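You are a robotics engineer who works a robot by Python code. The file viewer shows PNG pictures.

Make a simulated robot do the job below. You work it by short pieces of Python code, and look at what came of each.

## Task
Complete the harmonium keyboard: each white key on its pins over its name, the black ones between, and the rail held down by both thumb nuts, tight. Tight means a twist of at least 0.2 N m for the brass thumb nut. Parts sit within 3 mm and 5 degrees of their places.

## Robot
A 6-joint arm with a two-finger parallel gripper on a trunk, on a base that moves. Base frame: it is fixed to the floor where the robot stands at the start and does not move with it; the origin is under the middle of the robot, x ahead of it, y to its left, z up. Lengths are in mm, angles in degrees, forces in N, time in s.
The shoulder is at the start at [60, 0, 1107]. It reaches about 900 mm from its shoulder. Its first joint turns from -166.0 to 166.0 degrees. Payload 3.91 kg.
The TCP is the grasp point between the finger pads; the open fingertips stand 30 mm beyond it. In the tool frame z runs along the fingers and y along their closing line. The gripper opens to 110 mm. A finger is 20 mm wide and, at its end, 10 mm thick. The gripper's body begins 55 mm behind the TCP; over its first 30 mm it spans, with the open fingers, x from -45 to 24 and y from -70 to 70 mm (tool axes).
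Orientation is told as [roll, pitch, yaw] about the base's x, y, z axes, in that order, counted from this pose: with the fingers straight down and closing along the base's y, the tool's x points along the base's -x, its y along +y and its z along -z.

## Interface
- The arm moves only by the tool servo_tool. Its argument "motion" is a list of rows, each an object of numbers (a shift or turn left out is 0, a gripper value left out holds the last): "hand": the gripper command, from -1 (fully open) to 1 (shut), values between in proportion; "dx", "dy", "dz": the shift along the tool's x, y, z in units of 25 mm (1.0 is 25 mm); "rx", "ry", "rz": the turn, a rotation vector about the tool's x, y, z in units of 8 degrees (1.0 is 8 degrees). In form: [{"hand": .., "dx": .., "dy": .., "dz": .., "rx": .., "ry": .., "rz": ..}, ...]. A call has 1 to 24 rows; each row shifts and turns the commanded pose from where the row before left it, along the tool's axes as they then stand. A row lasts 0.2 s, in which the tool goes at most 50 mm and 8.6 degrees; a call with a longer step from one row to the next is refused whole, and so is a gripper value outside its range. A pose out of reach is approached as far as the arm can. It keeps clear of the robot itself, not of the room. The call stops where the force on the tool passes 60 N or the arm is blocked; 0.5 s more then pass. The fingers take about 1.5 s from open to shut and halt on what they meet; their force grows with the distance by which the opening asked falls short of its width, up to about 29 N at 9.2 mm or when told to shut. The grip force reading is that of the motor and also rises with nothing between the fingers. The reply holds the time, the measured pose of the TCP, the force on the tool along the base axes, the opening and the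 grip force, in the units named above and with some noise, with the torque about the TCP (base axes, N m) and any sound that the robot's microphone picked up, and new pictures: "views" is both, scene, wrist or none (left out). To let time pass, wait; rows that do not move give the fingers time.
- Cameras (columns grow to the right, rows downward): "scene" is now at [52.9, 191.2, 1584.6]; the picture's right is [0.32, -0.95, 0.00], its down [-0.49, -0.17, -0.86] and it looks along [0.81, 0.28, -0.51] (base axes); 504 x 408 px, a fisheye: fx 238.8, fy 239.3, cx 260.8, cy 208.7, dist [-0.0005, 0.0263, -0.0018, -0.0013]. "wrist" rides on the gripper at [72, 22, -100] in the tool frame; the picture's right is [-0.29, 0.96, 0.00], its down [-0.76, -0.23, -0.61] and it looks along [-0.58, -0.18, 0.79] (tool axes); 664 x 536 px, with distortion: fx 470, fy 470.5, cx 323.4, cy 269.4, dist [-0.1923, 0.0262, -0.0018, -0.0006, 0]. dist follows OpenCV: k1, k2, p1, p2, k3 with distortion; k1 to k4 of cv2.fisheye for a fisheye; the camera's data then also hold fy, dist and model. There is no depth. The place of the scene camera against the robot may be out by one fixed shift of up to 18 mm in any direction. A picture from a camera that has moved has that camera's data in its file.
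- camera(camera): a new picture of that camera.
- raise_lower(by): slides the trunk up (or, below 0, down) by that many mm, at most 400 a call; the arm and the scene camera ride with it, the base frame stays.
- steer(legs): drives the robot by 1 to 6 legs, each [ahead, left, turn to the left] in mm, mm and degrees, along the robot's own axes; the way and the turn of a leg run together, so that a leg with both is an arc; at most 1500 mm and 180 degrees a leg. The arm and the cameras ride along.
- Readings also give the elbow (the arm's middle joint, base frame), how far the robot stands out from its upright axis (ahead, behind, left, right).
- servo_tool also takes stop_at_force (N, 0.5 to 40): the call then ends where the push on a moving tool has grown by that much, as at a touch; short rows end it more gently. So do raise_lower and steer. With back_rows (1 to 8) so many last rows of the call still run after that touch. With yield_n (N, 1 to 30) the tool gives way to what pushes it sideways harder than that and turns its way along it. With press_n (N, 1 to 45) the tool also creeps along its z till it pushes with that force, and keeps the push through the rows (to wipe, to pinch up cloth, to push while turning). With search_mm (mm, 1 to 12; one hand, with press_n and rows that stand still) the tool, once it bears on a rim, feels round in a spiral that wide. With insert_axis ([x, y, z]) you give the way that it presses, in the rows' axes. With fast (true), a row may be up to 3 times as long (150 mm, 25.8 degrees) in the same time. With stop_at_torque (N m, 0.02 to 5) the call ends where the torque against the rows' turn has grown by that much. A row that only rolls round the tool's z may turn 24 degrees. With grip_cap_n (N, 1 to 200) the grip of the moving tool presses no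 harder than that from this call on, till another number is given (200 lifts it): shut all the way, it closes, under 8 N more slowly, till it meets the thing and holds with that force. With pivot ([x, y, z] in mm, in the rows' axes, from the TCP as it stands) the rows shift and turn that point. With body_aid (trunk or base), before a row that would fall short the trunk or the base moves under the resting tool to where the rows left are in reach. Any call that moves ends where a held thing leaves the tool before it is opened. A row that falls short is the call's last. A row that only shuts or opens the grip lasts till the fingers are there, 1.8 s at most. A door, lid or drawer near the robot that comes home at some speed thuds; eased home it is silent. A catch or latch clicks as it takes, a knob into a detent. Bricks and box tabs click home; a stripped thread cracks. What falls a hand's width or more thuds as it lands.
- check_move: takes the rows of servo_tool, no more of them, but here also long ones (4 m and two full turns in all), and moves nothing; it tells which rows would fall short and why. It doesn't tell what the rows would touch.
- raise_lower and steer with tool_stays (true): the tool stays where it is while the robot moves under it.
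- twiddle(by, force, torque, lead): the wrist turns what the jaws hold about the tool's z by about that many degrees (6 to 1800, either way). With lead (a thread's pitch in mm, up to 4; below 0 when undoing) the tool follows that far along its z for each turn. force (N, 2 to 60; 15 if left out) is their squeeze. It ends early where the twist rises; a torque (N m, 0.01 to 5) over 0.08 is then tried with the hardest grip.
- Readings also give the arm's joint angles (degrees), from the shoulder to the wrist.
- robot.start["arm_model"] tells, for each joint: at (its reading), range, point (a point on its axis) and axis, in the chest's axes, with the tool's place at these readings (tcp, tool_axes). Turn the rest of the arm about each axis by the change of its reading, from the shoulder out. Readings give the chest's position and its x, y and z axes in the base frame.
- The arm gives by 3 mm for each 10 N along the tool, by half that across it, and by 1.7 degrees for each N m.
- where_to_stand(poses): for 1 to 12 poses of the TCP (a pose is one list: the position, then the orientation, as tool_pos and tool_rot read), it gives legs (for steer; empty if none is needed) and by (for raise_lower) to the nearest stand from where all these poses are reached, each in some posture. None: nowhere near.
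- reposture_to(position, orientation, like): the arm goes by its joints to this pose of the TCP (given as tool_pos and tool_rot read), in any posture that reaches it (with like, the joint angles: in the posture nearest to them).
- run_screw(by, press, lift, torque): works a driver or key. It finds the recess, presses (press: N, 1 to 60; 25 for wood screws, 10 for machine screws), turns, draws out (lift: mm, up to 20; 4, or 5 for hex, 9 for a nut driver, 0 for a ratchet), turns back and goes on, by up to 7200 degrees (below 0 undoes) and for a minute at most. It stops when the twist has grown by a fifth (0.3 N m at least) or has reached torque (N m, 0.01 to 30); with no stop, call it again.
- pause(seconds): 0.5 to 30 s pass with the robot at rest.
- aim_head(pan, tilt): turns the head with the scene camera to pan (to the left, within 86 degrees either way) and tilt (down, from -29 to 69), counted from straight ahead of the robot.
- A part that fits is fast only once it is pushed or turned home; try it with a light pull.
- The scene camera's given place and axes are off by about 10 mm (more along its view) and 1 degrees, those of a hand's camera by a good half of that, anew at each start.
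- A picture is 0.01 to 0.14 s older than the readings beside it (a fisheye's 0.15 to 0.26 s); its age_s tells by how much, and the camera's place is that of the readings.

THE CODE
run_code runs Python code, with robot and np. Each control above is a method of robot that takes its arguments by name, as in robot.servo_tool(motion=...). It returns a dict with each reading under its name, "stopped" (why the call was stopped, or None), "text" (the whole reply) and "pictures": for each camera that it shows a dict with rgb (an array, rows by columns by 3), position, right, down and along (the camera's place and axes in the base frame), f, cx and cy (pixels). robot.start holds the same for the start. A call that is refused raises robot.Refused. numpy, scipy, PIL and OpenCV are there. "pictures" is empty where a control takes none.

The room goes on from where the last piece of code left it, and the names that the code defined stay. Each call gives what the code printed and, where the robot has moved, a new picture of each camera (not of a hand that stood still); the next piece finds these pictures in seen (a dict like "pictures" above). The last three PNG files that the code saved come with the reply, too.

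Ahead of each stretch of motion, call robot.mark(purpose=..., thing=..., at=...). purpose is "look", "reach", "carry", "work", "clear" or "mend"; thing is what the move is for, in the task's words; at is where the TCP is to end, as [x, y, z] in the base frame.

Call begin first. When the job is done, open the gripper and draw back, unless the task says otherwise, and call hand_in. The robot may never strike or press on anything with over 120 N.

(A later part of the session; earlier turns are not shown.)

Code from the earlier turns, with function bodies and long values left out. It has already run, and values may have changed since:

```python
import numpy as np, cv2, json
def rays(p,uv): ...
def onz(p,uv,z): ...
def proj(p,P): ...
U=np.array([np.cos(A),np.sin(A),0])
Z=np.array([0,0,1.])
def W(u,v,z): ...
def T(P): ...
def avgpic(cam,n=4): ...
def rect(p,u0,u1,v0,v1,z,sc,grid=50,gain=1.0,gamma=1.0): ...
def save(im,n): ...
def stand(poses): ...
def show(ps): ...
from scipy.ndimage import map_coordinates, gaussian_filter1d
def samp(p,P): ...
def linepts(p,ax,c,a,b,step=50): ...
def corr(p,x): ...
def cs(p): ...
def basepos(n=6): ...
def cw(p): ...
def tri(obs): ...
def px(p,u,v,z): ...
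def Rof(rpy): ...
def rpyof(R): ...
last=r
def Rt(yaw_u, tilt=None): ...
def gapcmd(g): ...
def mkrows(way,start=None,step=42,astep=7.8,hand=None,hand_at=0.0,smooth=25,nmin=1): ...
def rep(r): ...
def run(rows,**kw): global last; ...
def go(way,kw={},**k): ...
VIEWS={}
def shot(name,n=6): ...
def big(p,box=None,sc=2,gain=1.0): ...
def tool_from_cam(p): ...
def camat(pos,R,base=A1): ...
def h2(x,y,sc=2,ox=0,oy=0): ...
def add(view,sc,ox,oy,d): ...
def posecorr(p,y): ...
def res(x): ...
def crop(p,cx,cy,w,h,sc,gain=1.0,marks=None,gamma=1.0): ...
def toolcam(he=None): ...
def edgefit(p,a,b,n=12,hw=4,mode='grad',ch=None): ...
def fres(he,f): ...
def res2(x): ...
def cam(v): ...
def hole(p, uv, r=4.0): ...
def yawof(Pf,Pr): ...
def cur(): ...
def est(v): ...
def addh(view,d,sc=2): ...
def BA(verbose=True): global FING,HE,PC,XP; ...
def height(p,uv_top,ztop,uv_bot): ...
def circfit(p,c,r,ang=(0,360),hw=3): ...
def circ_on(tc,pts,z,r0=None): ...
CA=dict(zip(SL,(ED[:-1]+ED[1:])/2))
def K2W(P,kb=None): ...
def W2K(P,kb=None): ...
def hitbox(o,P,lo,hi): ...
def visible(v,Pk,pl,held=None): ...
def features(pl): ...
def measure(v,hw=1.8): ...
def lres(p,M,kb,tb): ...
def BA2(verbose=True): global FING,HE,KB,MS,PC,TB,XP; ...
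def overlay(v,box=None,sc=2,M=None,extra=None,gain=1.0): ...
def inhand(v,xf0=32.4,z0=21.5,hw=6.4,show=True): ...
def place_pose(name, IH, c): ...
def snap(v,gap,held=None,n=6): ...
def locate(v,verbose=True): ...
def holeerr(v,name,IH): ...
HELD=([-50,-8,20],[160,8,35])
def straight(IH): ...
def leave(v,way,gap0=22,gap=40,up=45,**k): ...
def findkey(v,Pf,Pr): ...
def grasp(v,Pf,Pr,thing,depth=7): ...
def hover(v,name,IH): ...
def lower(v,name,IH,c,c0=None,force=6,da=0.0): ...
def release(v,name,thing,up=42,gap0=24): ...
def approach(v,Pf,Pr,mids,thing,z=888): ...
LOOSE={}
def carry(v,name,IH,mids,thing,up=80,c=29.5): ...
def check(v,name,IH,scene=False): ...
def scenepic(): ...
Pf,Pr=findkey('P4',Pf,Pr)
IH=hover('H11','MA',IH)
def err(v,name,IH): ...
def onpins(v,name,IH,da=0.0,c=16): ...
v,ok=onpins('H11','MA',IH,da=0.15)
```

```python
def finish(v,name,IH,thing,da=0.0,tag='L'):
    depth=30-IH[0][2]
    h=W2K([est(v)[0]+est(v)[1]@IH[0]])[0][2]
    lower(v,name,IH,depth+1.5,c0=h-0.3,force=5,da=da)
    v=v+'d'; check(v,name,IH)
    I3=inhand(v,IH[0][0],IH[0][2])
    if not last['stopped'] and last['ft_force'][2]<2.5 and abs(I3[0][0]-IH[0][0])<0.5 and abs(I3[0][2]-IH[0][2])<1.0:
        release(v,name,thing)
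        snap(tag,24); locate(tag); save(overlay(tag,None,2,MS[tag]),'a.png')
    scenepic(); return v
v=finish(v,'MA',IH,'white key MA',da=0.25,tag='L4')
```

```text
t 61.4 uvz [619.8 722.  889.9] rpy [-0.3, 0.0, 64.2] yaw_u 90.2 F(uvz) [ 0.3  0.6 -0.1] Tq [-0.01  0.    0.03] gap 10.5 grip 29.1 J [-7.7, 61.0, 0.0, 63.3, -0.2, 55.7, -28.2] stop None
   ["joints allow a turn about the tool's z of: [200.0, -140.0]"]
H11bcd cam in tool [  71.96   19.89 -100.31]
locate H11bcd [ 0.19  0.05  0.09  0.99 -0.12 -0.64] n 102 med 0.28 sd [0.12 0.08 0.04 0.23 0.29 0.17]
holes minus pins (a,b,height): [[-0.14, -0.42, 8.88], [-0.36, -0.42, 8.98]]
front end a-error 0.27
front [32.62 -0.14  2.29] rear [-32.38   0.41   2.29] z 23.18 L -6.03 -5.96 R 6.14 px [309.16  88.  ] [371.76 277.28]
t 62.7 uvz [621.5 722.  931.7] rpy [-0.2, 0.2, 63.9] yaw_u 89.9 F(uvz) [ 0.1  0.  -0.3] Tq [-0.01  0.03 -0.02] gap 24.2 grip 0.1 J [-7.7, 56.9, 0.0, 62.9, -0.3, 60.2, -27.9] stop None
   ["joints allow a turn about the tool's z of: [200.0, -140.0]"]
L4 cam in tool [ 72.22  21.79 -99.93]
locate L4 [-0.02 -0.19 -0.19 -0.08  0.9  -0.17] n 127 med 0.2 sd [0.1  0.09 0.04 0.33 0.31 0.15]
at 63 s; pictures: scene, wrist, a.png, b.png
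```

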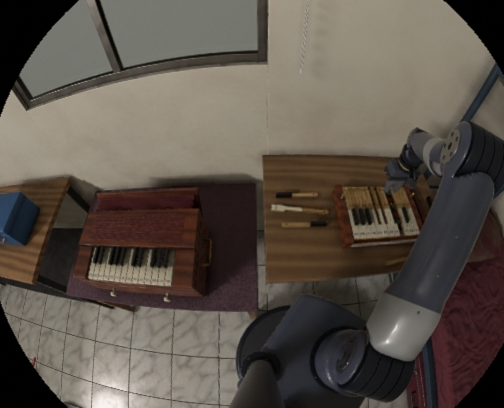

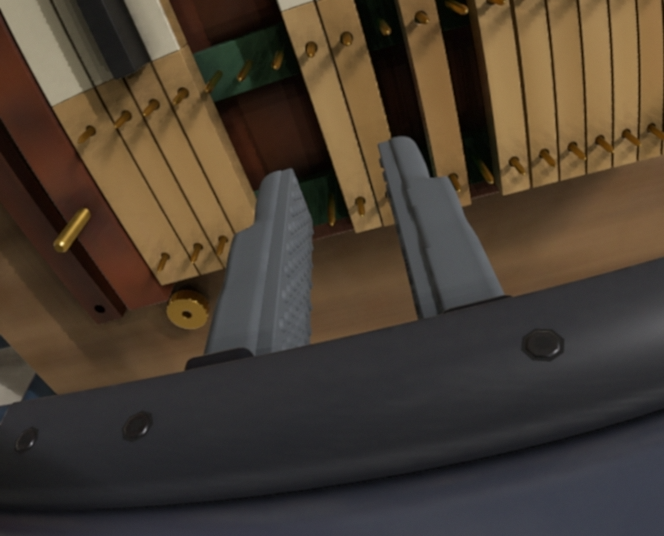

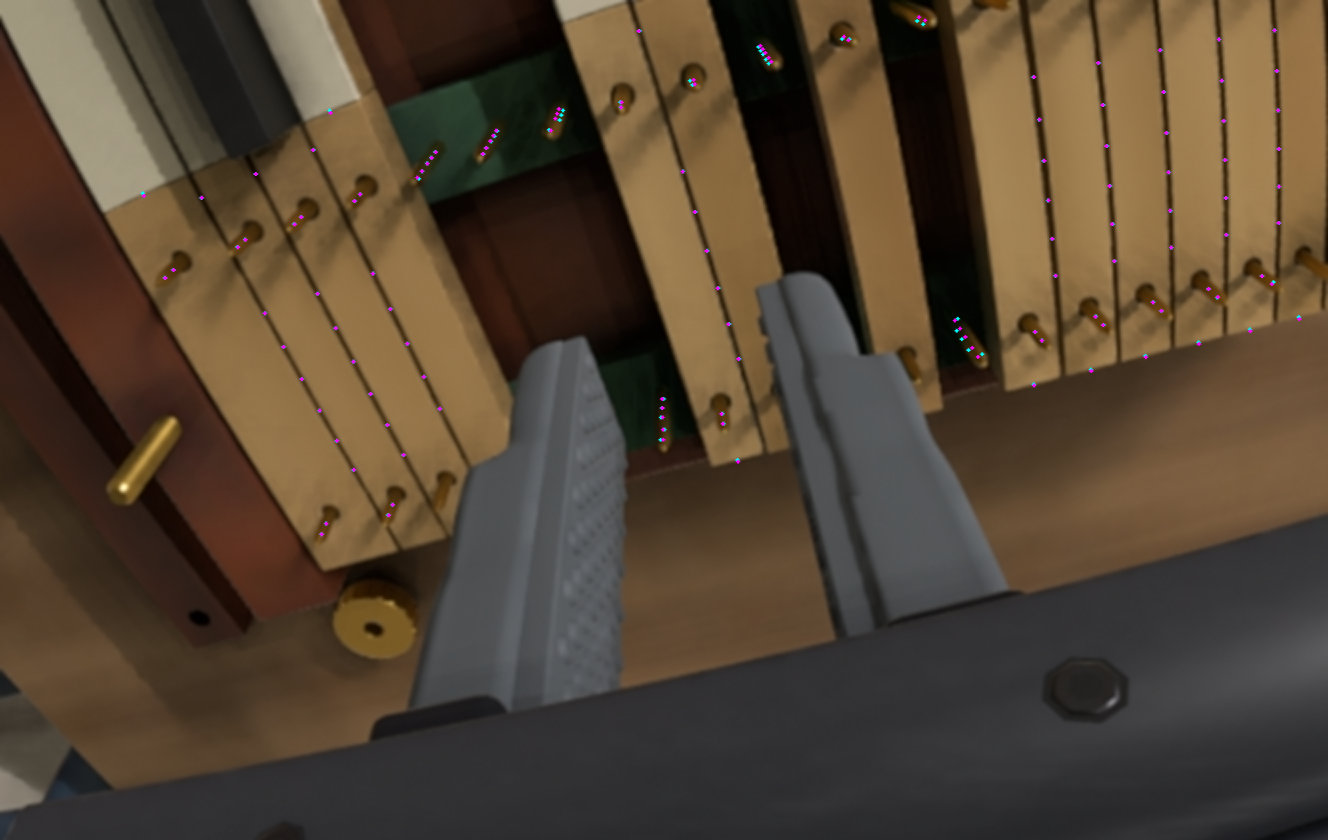

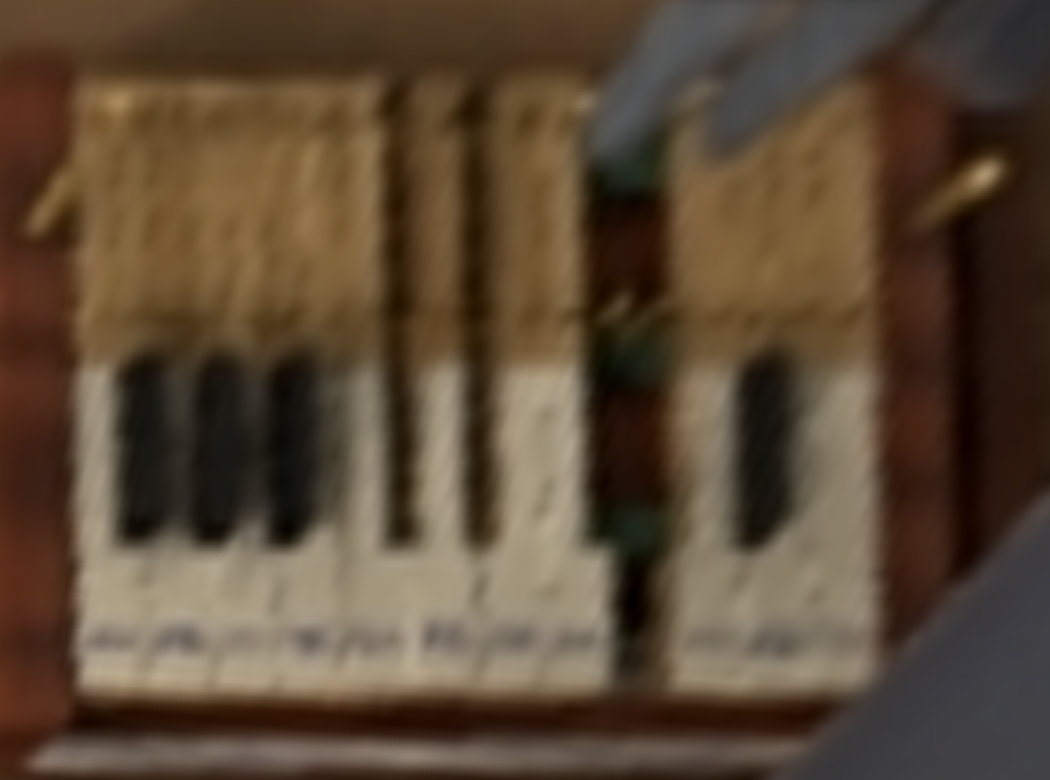

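```python
approach('L4',*LOOSE['PA'],[(W(400,705,945),Rt(10))],'white key PA')
snap('P5',40); save(big(VIEWS['P5']),'c.png'); Pf,Pr=findkey('P5',*LOOSE['PA'])
grasp('P5',Pf,Pr,'white key PA',depth=6.5)
snap('G5',12,HELD); IH=straight(inhand('G5',z0=23,hw=6.1)); save(big(VIEWS['G5'],(200,0,520,330),3),'b.png')
assert 9<last['finger_gap']<13 and 19<IH[0][2]<26
carry('G5','PA',IH,[(W(420,705,955),Rt(10))],'white key PA',up=95)
IH=hover('H12','PA',IH)
```

```text
14 every row is in reach
t 65.9 uvz [359.9 698.8 888.7] rpy [-0.4, -0.1, -33.6] yaw_u -7.6 F(uvz) [-0.7  0.2  0.1] Tq [ 0.06 -0.03 -0.01] gap 40.1 grip 0.1 J [-35.1, 51.3, 0.0, 85.1, 0.0, 43.8, 96.9] stop None
   ["joints allow a turn about the tool's z of: [70.0, -270.0]"]
P5 cam in tool [ 70.38  21.11 -99.07]
holes [328.4 705.2 810.8] [392.8 696.1 810.8] radii 2.13 1.99 yaw -8.03 moved [-0.3  0.1 -0.2] [-0.2 -0.3 -0.2]
t 67.7 uvz [358.9 701.9 837.2] rpy [-0.1, 0.4, -33.5] yaw_u -7.5 F(uvz) [0.6 0.4 0.8] Tq [-0.03  0.01  0.  ] gap 10.7 grip 29.3 J [-34.9, 58.2, 0.0, 83.5, 0.7, 38.4, 96.2] stop None
   ['mean force: [-0.16, -0.17, 0.02]', "joints allow a turn about the tool's z of: [70.0, -270.0]"]
G5 cam in tool [ 69.62  21.72 -98.75]
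front [32.57 -0.3   2.17] rear [-32.43  -0.12   2.17] z 24.45 L -5.95 -5.97 R 5.49 px [308.32  86.92] [370.53 275.33]
19 every row is in reach
t 71.6 uvz [647.5 722.  911.3] rpy [-0.3, 0.1, 63.9] yaw_u 89.9 F(uvz) [ 0.5  1.2 -0.2] Tq [0.03 0.   0.07] gap 10.6 grip 29.6 J [-5.6, 60.6, 0.0, 59.6, -0.2, 59.6, -30.1] stop None
   ['mean force: [-0.05, -0.58, -0.54]', "joints allow a turn about the tool's z of: [200.0, -140.0]"]
H12 cam in tool [  69.36   22.04 -100.2 ]
front [32.53  0.08  2.15] rear [-32.47   0.19   2.15] z 24.42 L -5.82 -5.81 R 6.38 px [310.05  86.66] [371.44 275.23]
locate H12 [-0.06 -0.07 -0.07 -0.47 -1.15 -1.32] n 78 med 0.25 sd [0.11 0.1  0.06 0.3  0.33 0.18]
holes minus pins (a,b,height): [[-0.24, 1.06, 28.35], [-0.0, 1.06, 28.49]]
at 72 s; pictures: scene, wrist, c.png, b.png, a.png
```

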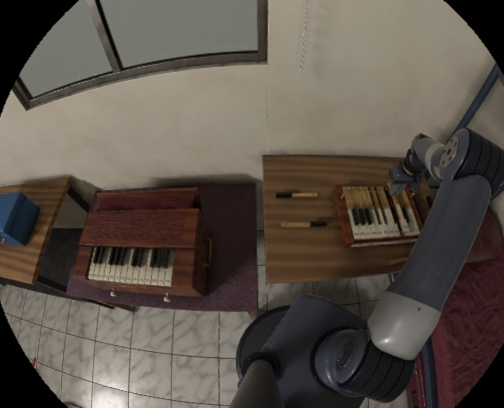

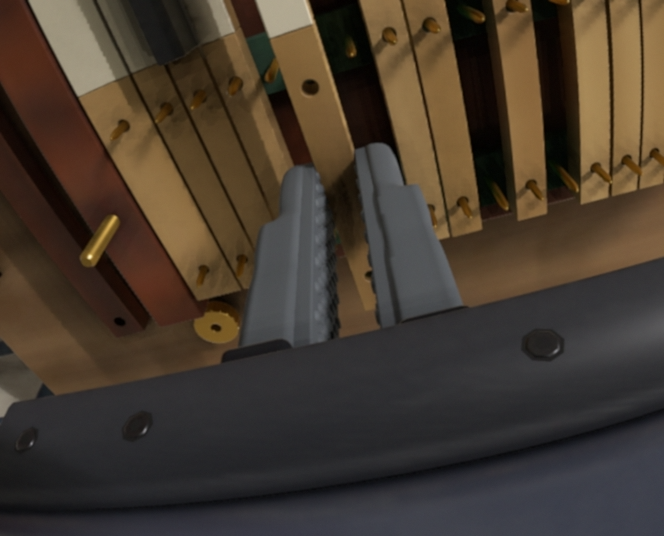

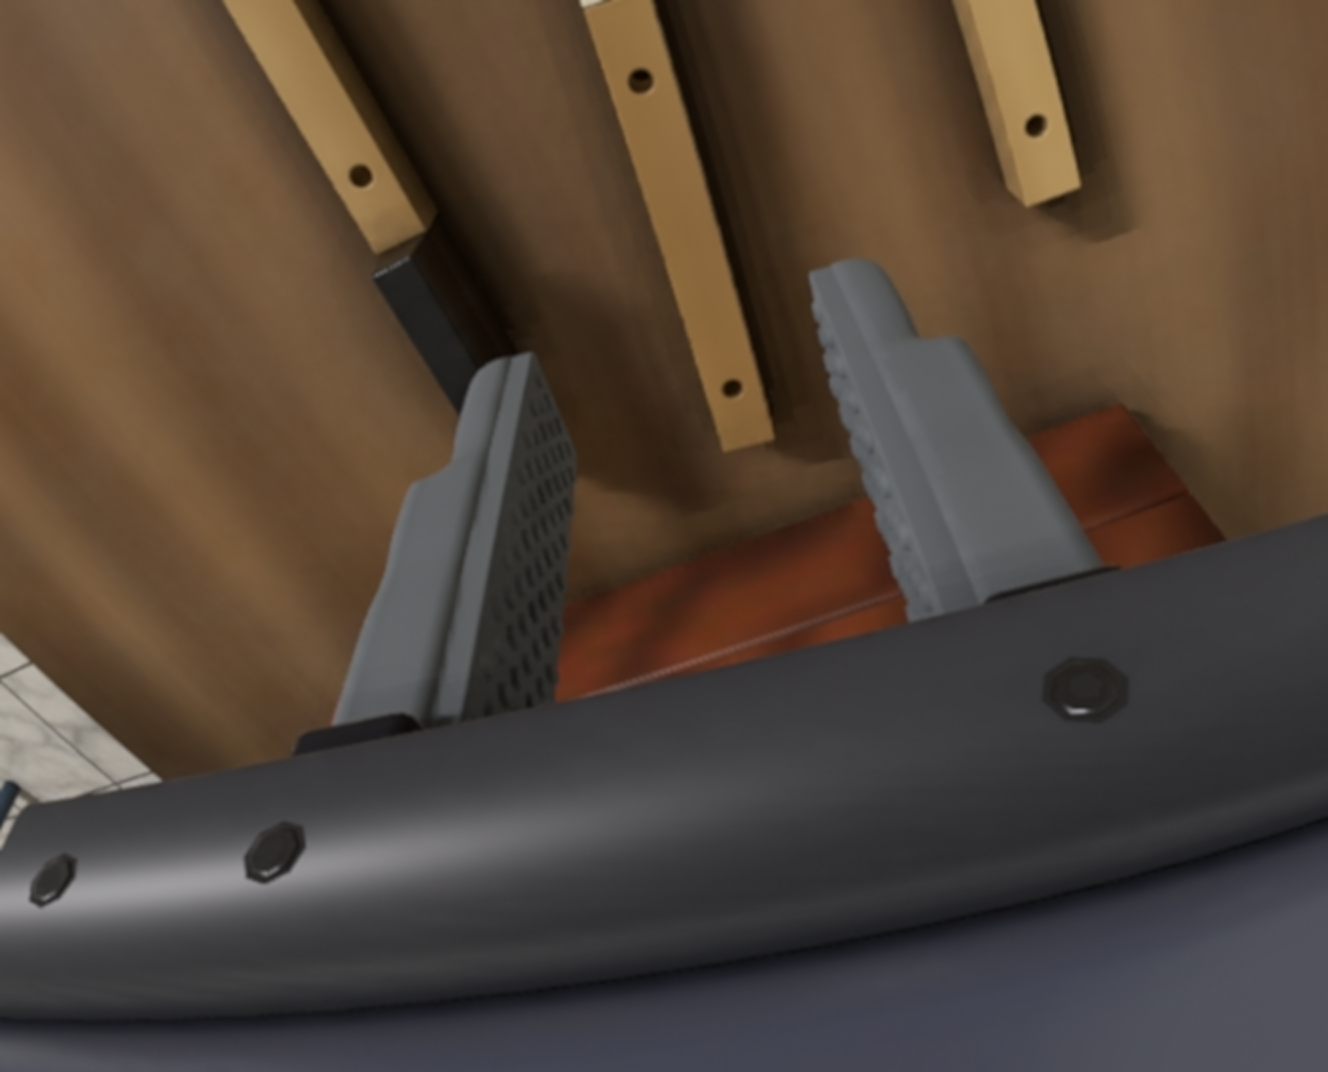

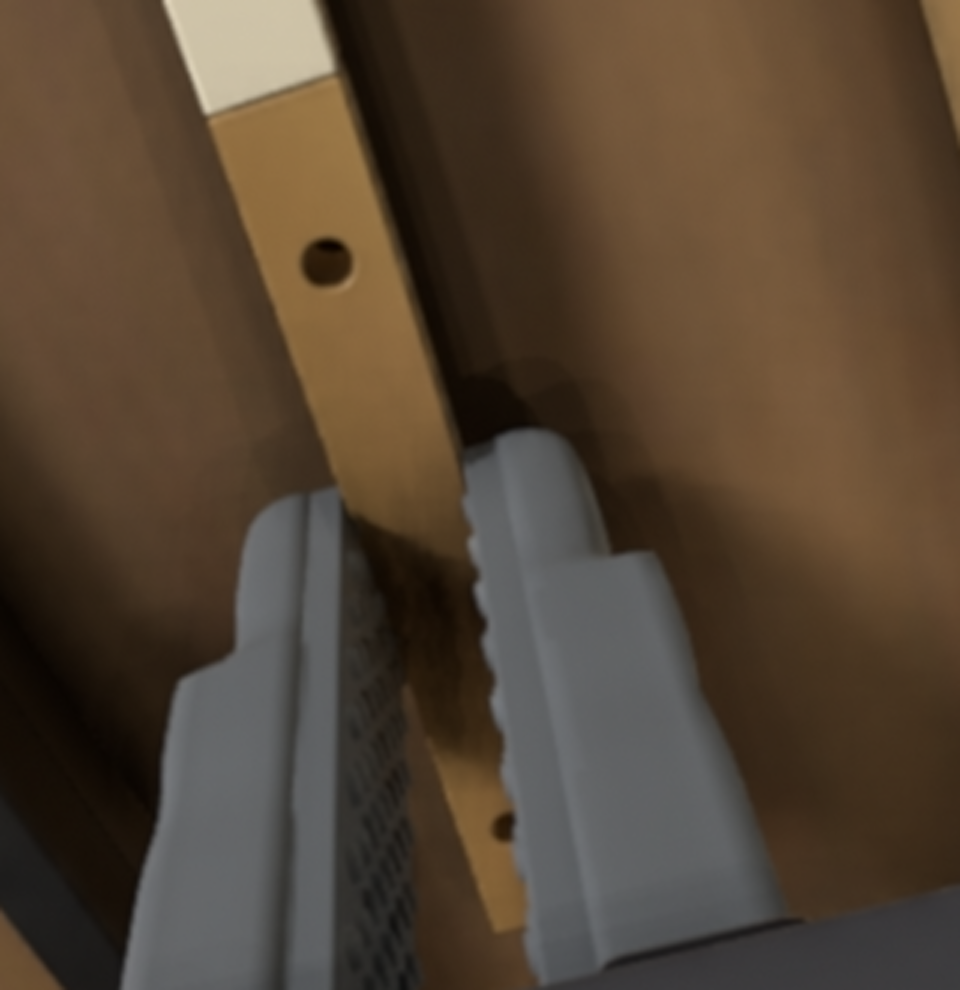

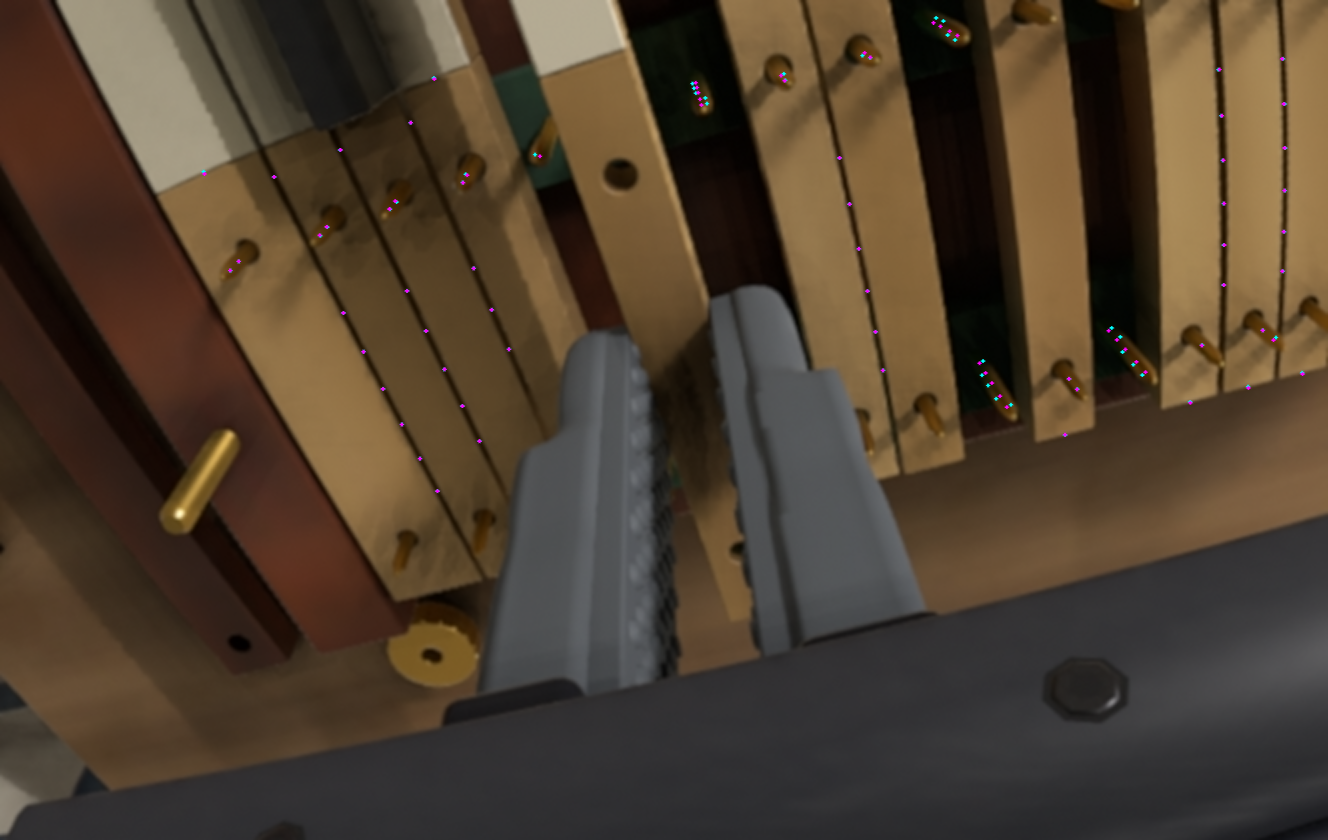

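```python
_measure=measure
def measure(v,hw=1.8):
    M=_measure(v,hw); g=VIEWS[v]['rgb'].mean(2); out=[]; p=cam(v)
    for m in M:
        if m[3]=='pin':
            sc=470/np.dot(K2W(m[0])[0]-p['position'],p['along']); q=np.array([m[1]+m[2]*2.6*sc,m[1]-m[2]*2.6*sc])
            bg=map_coordinates(g,[q[:,1],q[:,0]],order=1,mode='nearest')
            if bg.min()<24: continue
        out.append(m)
    return out
locate('H12'); holeerr('H12','PA',IH)
v,ok=onpins('H12','PA',IH,da=0.0)
```

```text
locate H12 [-0.08 -0.05 -0.07 -0.39 -1.09 -1.3 ] n 60 med 0.19 sd [0.12 0.1  0.06 0.29 0.35 0.19]
holes minus pins (a,b,height): [[-0.22, 1.07, 28.35], [0.02, 1.07, 28.45]]
t 73.2 uvz [646.4 720.5 899.8] rpy [0.3, 0.1, 63.9] yaw_u 89.9 F(uvz) [-0.9 -0.7 -1.2] Tq [0.02 0.01 0.01] gap 10.6 grip 29.0 J [-5.4, 61.8, 0.0, 59.6, 0.3, 58.7, -30.6] stop None
   ["joints allow a turn about the tool's z of: [200.0, -140.0]"]
H12c cam in tool [ 69.15  21.3  -99.37]
locate H12c [-0.07 -0.05 -0.09 -0.16 -1.04 -0.49] n 58 med 0.2 sd [0.12 0.1  0.06 0.26 0.31 0.18]
holes minus pins (a,b,height): [[-0.55, -0.12, 16.85], [-0.35, -0.12, 16.94]]
front end a-error -0.93
at 73 s; pictures: scene, wrist, a.png
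```

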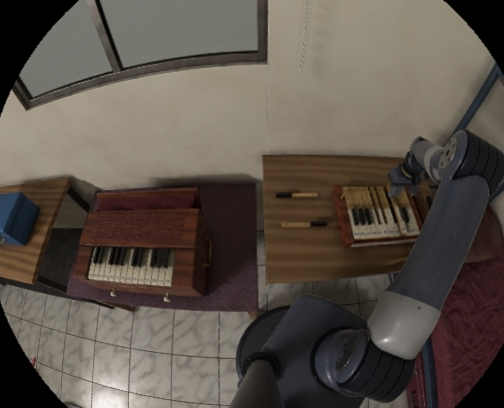

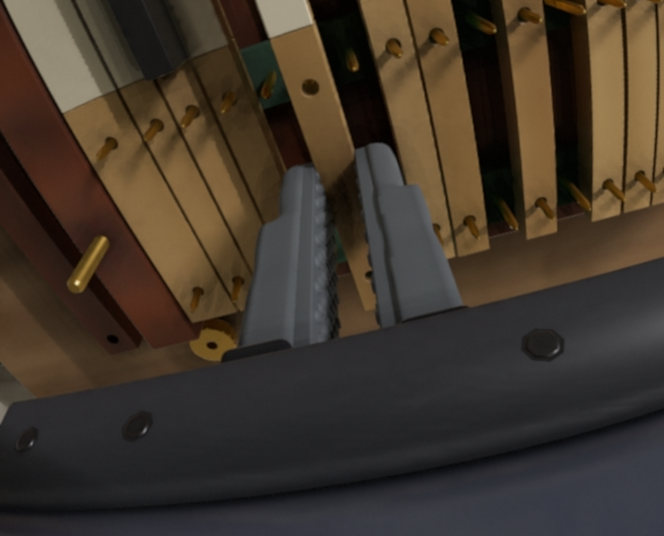

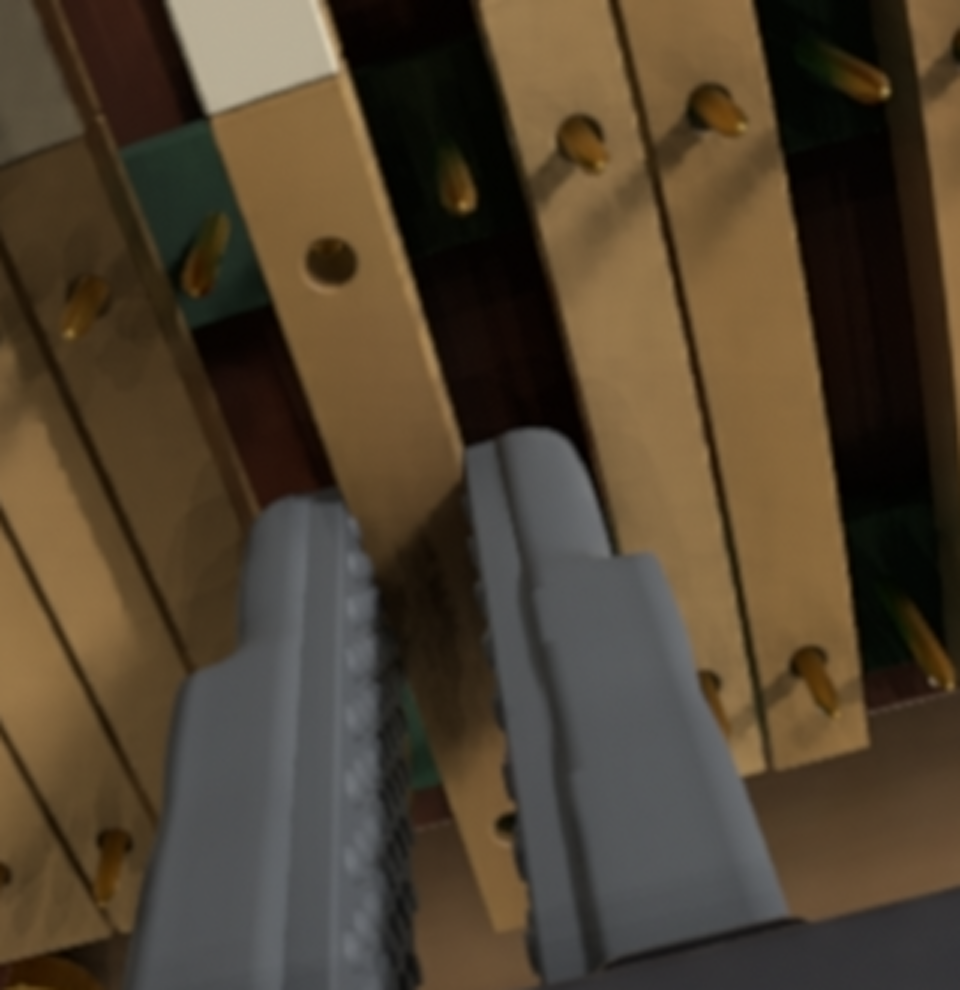

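```python
pos,R=place_pose('PA',IH,14.8); go([(pos+0.1*U,R)],start=est(v),nmin=2)
v='H13'; check(v,'PA',IH)
```

```text
t 73.9 uvz [645.8 722.8 897.4] rpy [-0.2, 0.1, 64.2] yaw_u 90.2 F(uvz) [-0.4 -0.3 -0.1] Tq [ 0.01  0.   -0.01] gap 10.6 grip 28.6 J [-5.5, 61.8, 0.0, 59.8, -0.3, 58.3, -30.4] stop None
   ["joints allow a turn about the tool's z of: [200.0, -140.0]"]
H13 cam in tool [  71.64   19.97 -100.35]
locate H13 [-0.06  0.01 -0.06 -0.83 -0.28 -0.55] n 55 med 0.17 sd [0.11 0.09 0.06 0.25 0.29 0.17]
holes minus pins (a,b,height): [[-0.44, -0.03, 15.31], [-0.57, -0.03, 15.31]]
front end a-error -0.2
at 74 s; pictures: scene, wrist, a.png
```

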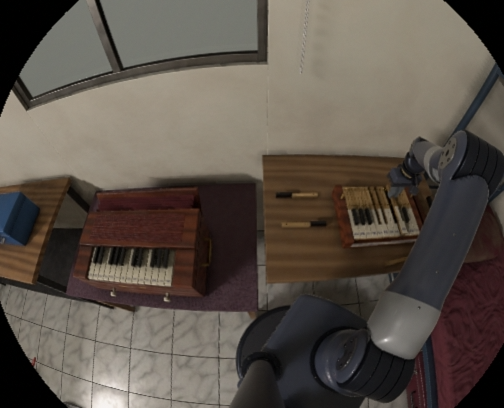

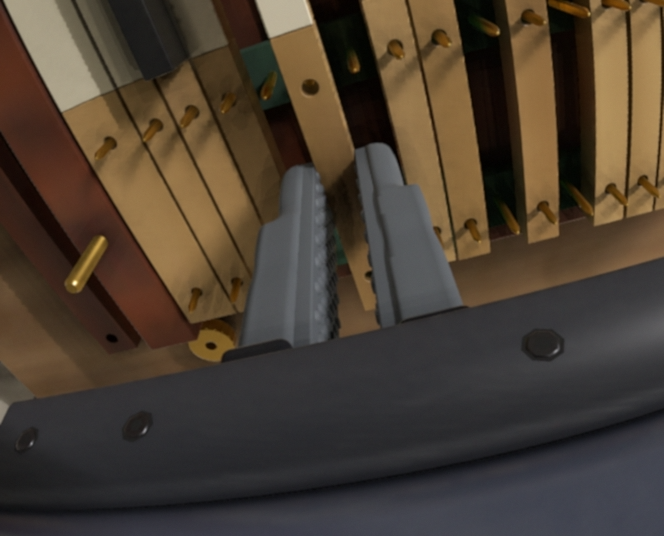

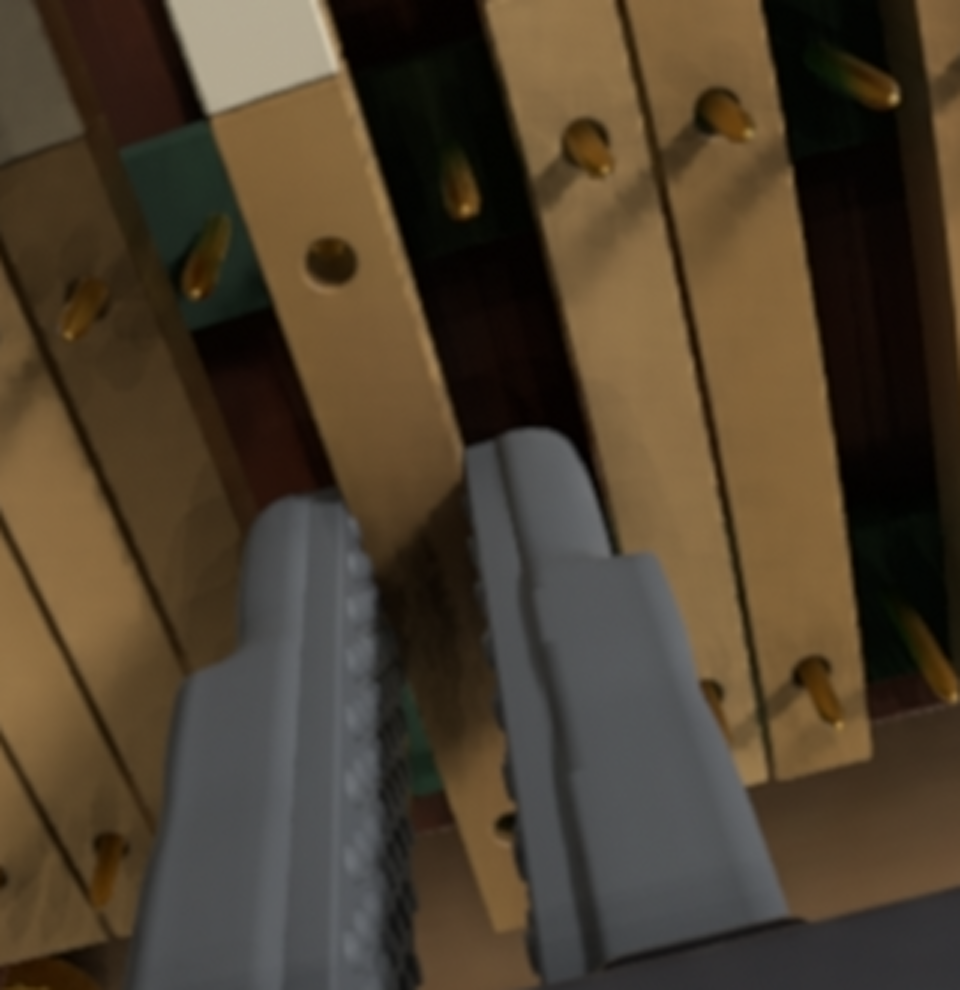

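```python
v=finish(v,'PA',IH,'white key PA',da=-0.1,tag='L5')
```

```text
t 75.1 uvz [647.2 723.  888.7] rpy [-0.2, 0.1, 64.3] yaw_u 90.3 F(uvz) [ 0.9  0.1 -0.5] Tq [-0.02 -0.01 -0.01] gap 10.6 grip 29.0 J [-5.5, 62.8, 0.0, 59.7, -0.3, 57.5, -30.4] stop None
   ["joints allow a turn about the tool's z of: [200.0, -140.0]"]
H13d cam in tool [  72.52   21.76 -100.15]
locate H13d [-0.08  0.04 -0.03  0.32  0.19 -0.62] n 52 med 0.14 sd [0.12 0.09 0.05 0.23 0.28 0.17]
holes minus pins (a,b,height): [[0.0, 0.13, 6.33], [-0.17, 0.12, 6.33]]
front end a-error 0.33
front [ 3.249e+01 -3.000e-02  2.330e+00] rear [-32.51   0.     2.33] z 24.32 L -5.86 -5.91 R 6.4 px [308.56  87.22] [370.34 275.51]
t 76.4 uvz [647.8 723.2 930. ] rpy [0.3, 0.3, 64.4] yaw_u 90.4 F(uvz) [-0.1 -0.7  0.1] Tq [ 0.    0.   -0.04] gap 24.5 grip 0.2 J [-5.4, 59.1, 0.0, 58.9, 0.2, 62.3, -30.9] stop None
   ["joints allow a turn about the tool's z of: [200.0, -140.0]"]
L5 cam in tool [ 71.68  21.98 -99.41]
locate L5 [-0.04 -0.07 -0.04  0.15 -0.11  0.02] n 70 med 0.17 sd [0.1  0.1  0.05 0.34 0.33 0.18]
at 76 s; pictures: scene, wrist, a.png, b.png
```

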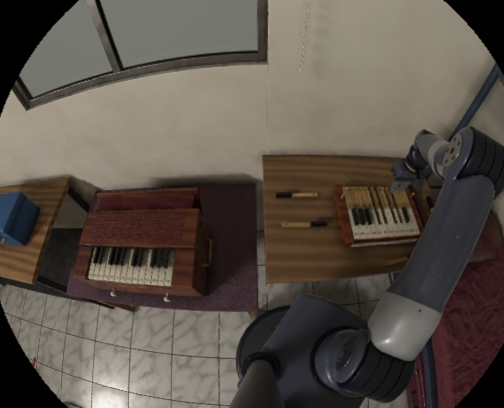

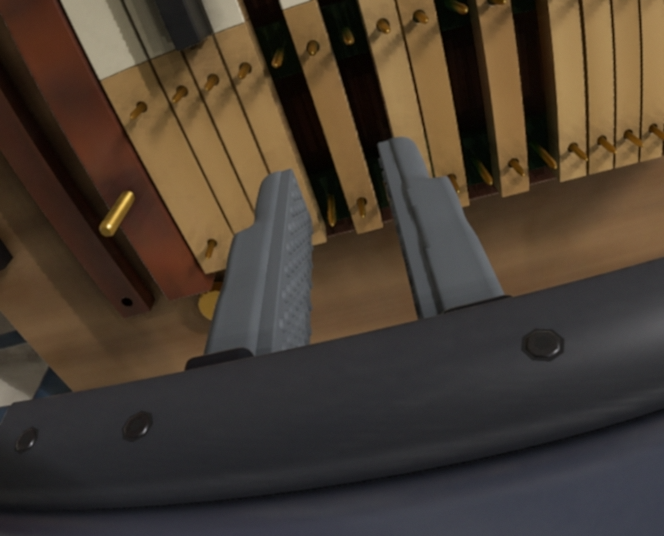

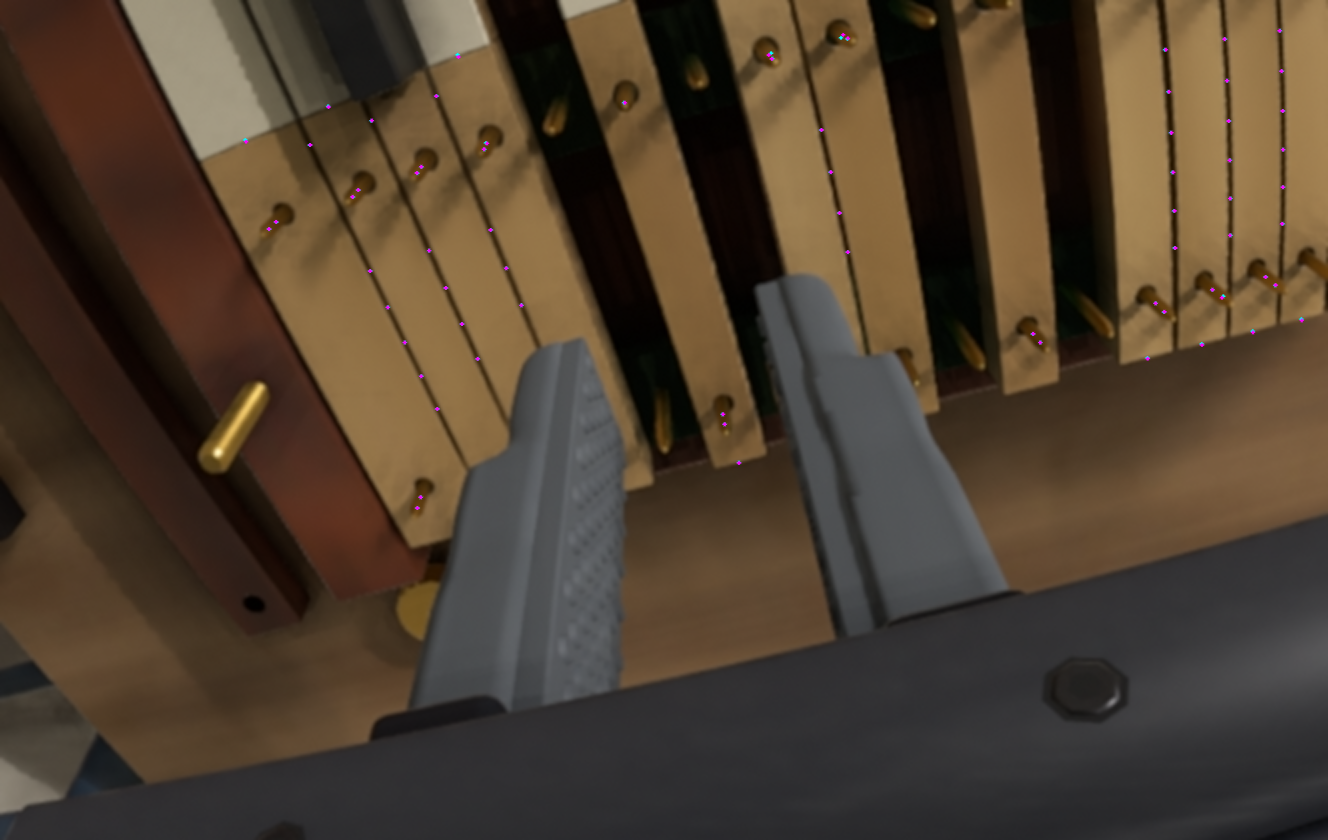

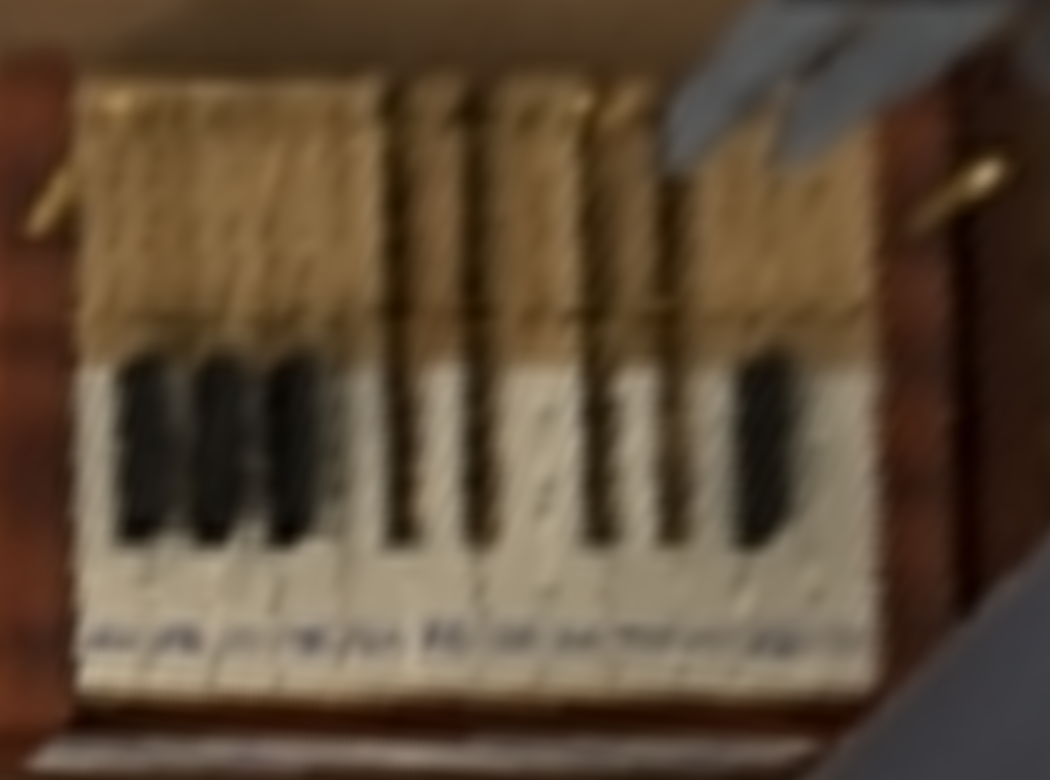

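```python
LOOSE['bk4']=onz(cam('W2'),[h2(460,957,3.3,270,0),h2(329,862,3.3,270,0)],811.8); print(T(LOOSE['bk4']),np.linalg.norm(LOOSE['bk4'][0]-LOOSE['bk4'][1]),yawof(*LOOSE['bk4']))
def approach(v,Pf,Pr,mids,thing,z=888,astep=7.8):
    tg=(Pf+Pr)/2; tg[2]=z; y=yawof(Pf,Pr)
    rows=mkrows(mids+[(tg,Rt(y))],start=est(v),hand=gapcmd(40),hand_at=0.2,smooth=20,astep=astep)
    t=robot.check_move(motion=rows[:24])['text']; print(len(rows),t); assert 'every row' in t
    robot.mark(purpose="reach",thing=thing,at=[tg[0],tg[1],834])
    run(rows,**({'fast':True} if astep>8.5 else {}))
y4=yawof(*LOOSE['bk4'])
approach('L5',*LOOSE['bk4'],[(W(745,685,952),Rt(0)),(W(860,652,930),Rt(y4+8))],'black key',astep=13)
snap('P6',40); save(big(VIEWS['P6']),'c.png'); Pf,Pr=findkey('P6',*LOOSE['bk4'])
```

```text
[[875.98797214 683.24229126 811.8       ]
 [871.89534708 618.20234158 811.8       ]] 65.16858625552021 -93.60057759640517
16 every row is in reach
t 80.6 uvz [873.4 646.5 886.9] rpy [0.2, -0.1, -119.3] yaw_u -93.3 F(uvz) [ 0.4  0.3 -0.4] Tq [-0.04  0.03 -0.02] gap 40.5 grip 0.0 J [14.8, 78.7, 0.0, 25.7, -0.3, 75.4, 132.6] stop None
   ["joints allow a turn about the tool's z of: [40.0, -300.0]"]
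P6 cam in tool [  73.17   22.15 -100.95]
holes [875.6 682.8 810.9] [871.9 617.9 810.9] radii 2.15 2.11 yaw -93.24 moved [-0.4 -0.5 -0.9] [ 0.  -0.3 -0.9]
at 81 s; pictures: scene, wrist, c.png
```

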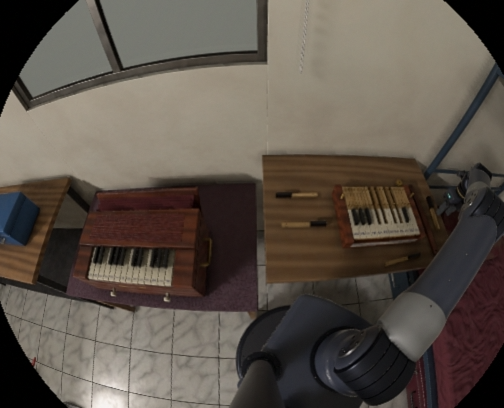

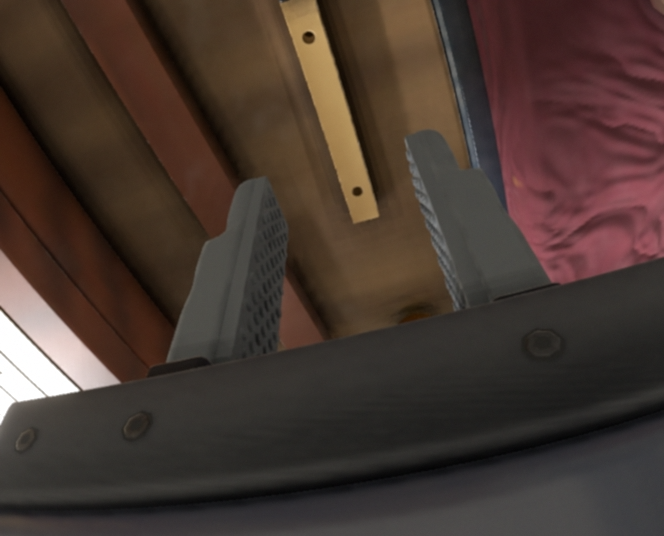

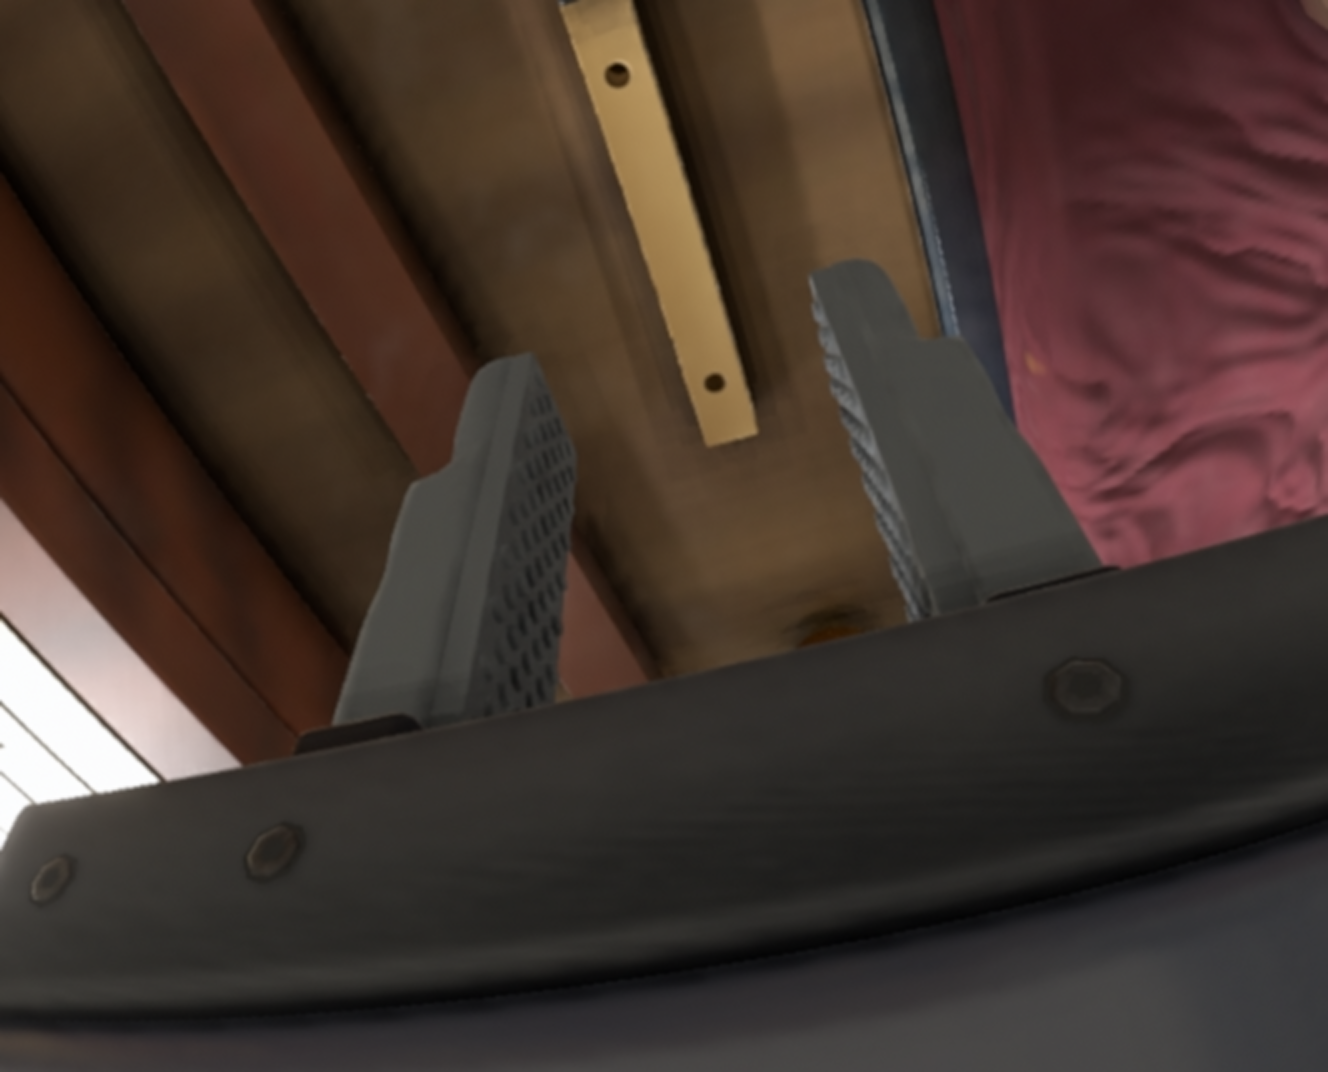

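```python
grasp('P6',Pf,Pr,'black key',depth=6.5)
snap('G6',12,HELD); IH=straight(inhand('G6',z0=23,hw=6.1)); save(big(VIEWS['G6'],(200,0,520,330),3),'b.png')
def width(v,Pf,Pr,rng=(8,57)):
    p=cam(v); d=(Pr-Pf)/np.linalg.norm(Pr-Pf); n=np.cross(Z,d); out=[]
    for sg in(1,-1):
        a,b=proj(p,[Pf+d*rng[0]+n*sg*6.1,Pf+d*rng[1]+n*sg*6.1]); e=onz(p,edgefit(VIEWS[v],a,b,hw=2.5),Pf[2]); out.append(np.median((e-Pf)@n))
    return np.round(out,2),round(out[0]-out[1],2)
print('bk4',width('P6',Pf,Pr))
print('bk1',width('P3',*findkey('P3',*LOOSE['bk1']),rng=(10,60)))
print('bk2',width('B2',*findkey('B2',*LOOSE['bk2'])))
print('GA',width('P3',W(327.4,806.8,810.8),W(392.4,808,810.8)),'PA',width('P3',*findkey('P3',*LOOSE['PA'])),width('P5',W(328.4,705.2,810.8),W(392.8,696.1,810.8)))
```

```text
t 82.5 uvz [873.  652.4 835.3] rpy [0.0, 0.4, -119.4] yaw_u -93.4 F(uvz) [0.1 0.  0. ] Tq [-0.01 -0.02  0.  ] gap 10.7 grip 29.3 J [14.7, 84.7, 0.0, 22.7, 0.3, 72.2, 132.9] stop None
   ['mean force: [-0.11, -0.13, -0.01]', "joints allow a turn about the tool's z of: [40.0, -300.0]"]
G6 cam in tool [ 71.14  22.75 -99.31]
front [31.01 -0.25  2.23] rear [-33.99  -0.18   2.23] z 23.13 L -5.93 -6.13 R 6.34 px [310.31  94.3 ] [371.49 281.32]
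bk4 (array([ 6.27, -5.76]), np.float64(12.03))
holes [299.9 768.8 810.1] [364.9 769.1 810.1] radii 1.92 2.04 yaw 0.27 moved [ 0.2 -0.5 -0.9] [ 0.5 -0.3 -0.9]
bk1 (array([ 5.98, -5.69]), np.float64(11.67))
holes [320.2 652.8 810.8] [255.3 654.2 810.8] radii 2.12 2.01 yaw 178.76 moved [-0.2  0.9  0.3] [-0.3  0.9  0.3]
bk2 (array([ 5.89, -5.97]), np.float64(11.86))
holes [328.8 704.9 811. ] [393.2 696.  811. ] radii 2.1 2.03 yaw -7.81 moved [ 0.1 -0.2 -0. ] [ 0.3 -0.3 -0. ]
GA (array([ 6.37, -6.1 ]), np.float64(12.47)) PA (array([ 5.81, -5.68]), np.float64(11.49)) (array([ 6.15, -5.72]), np.float64(11.87))
at 83 s; pictures: scene, wrist, b.png
```

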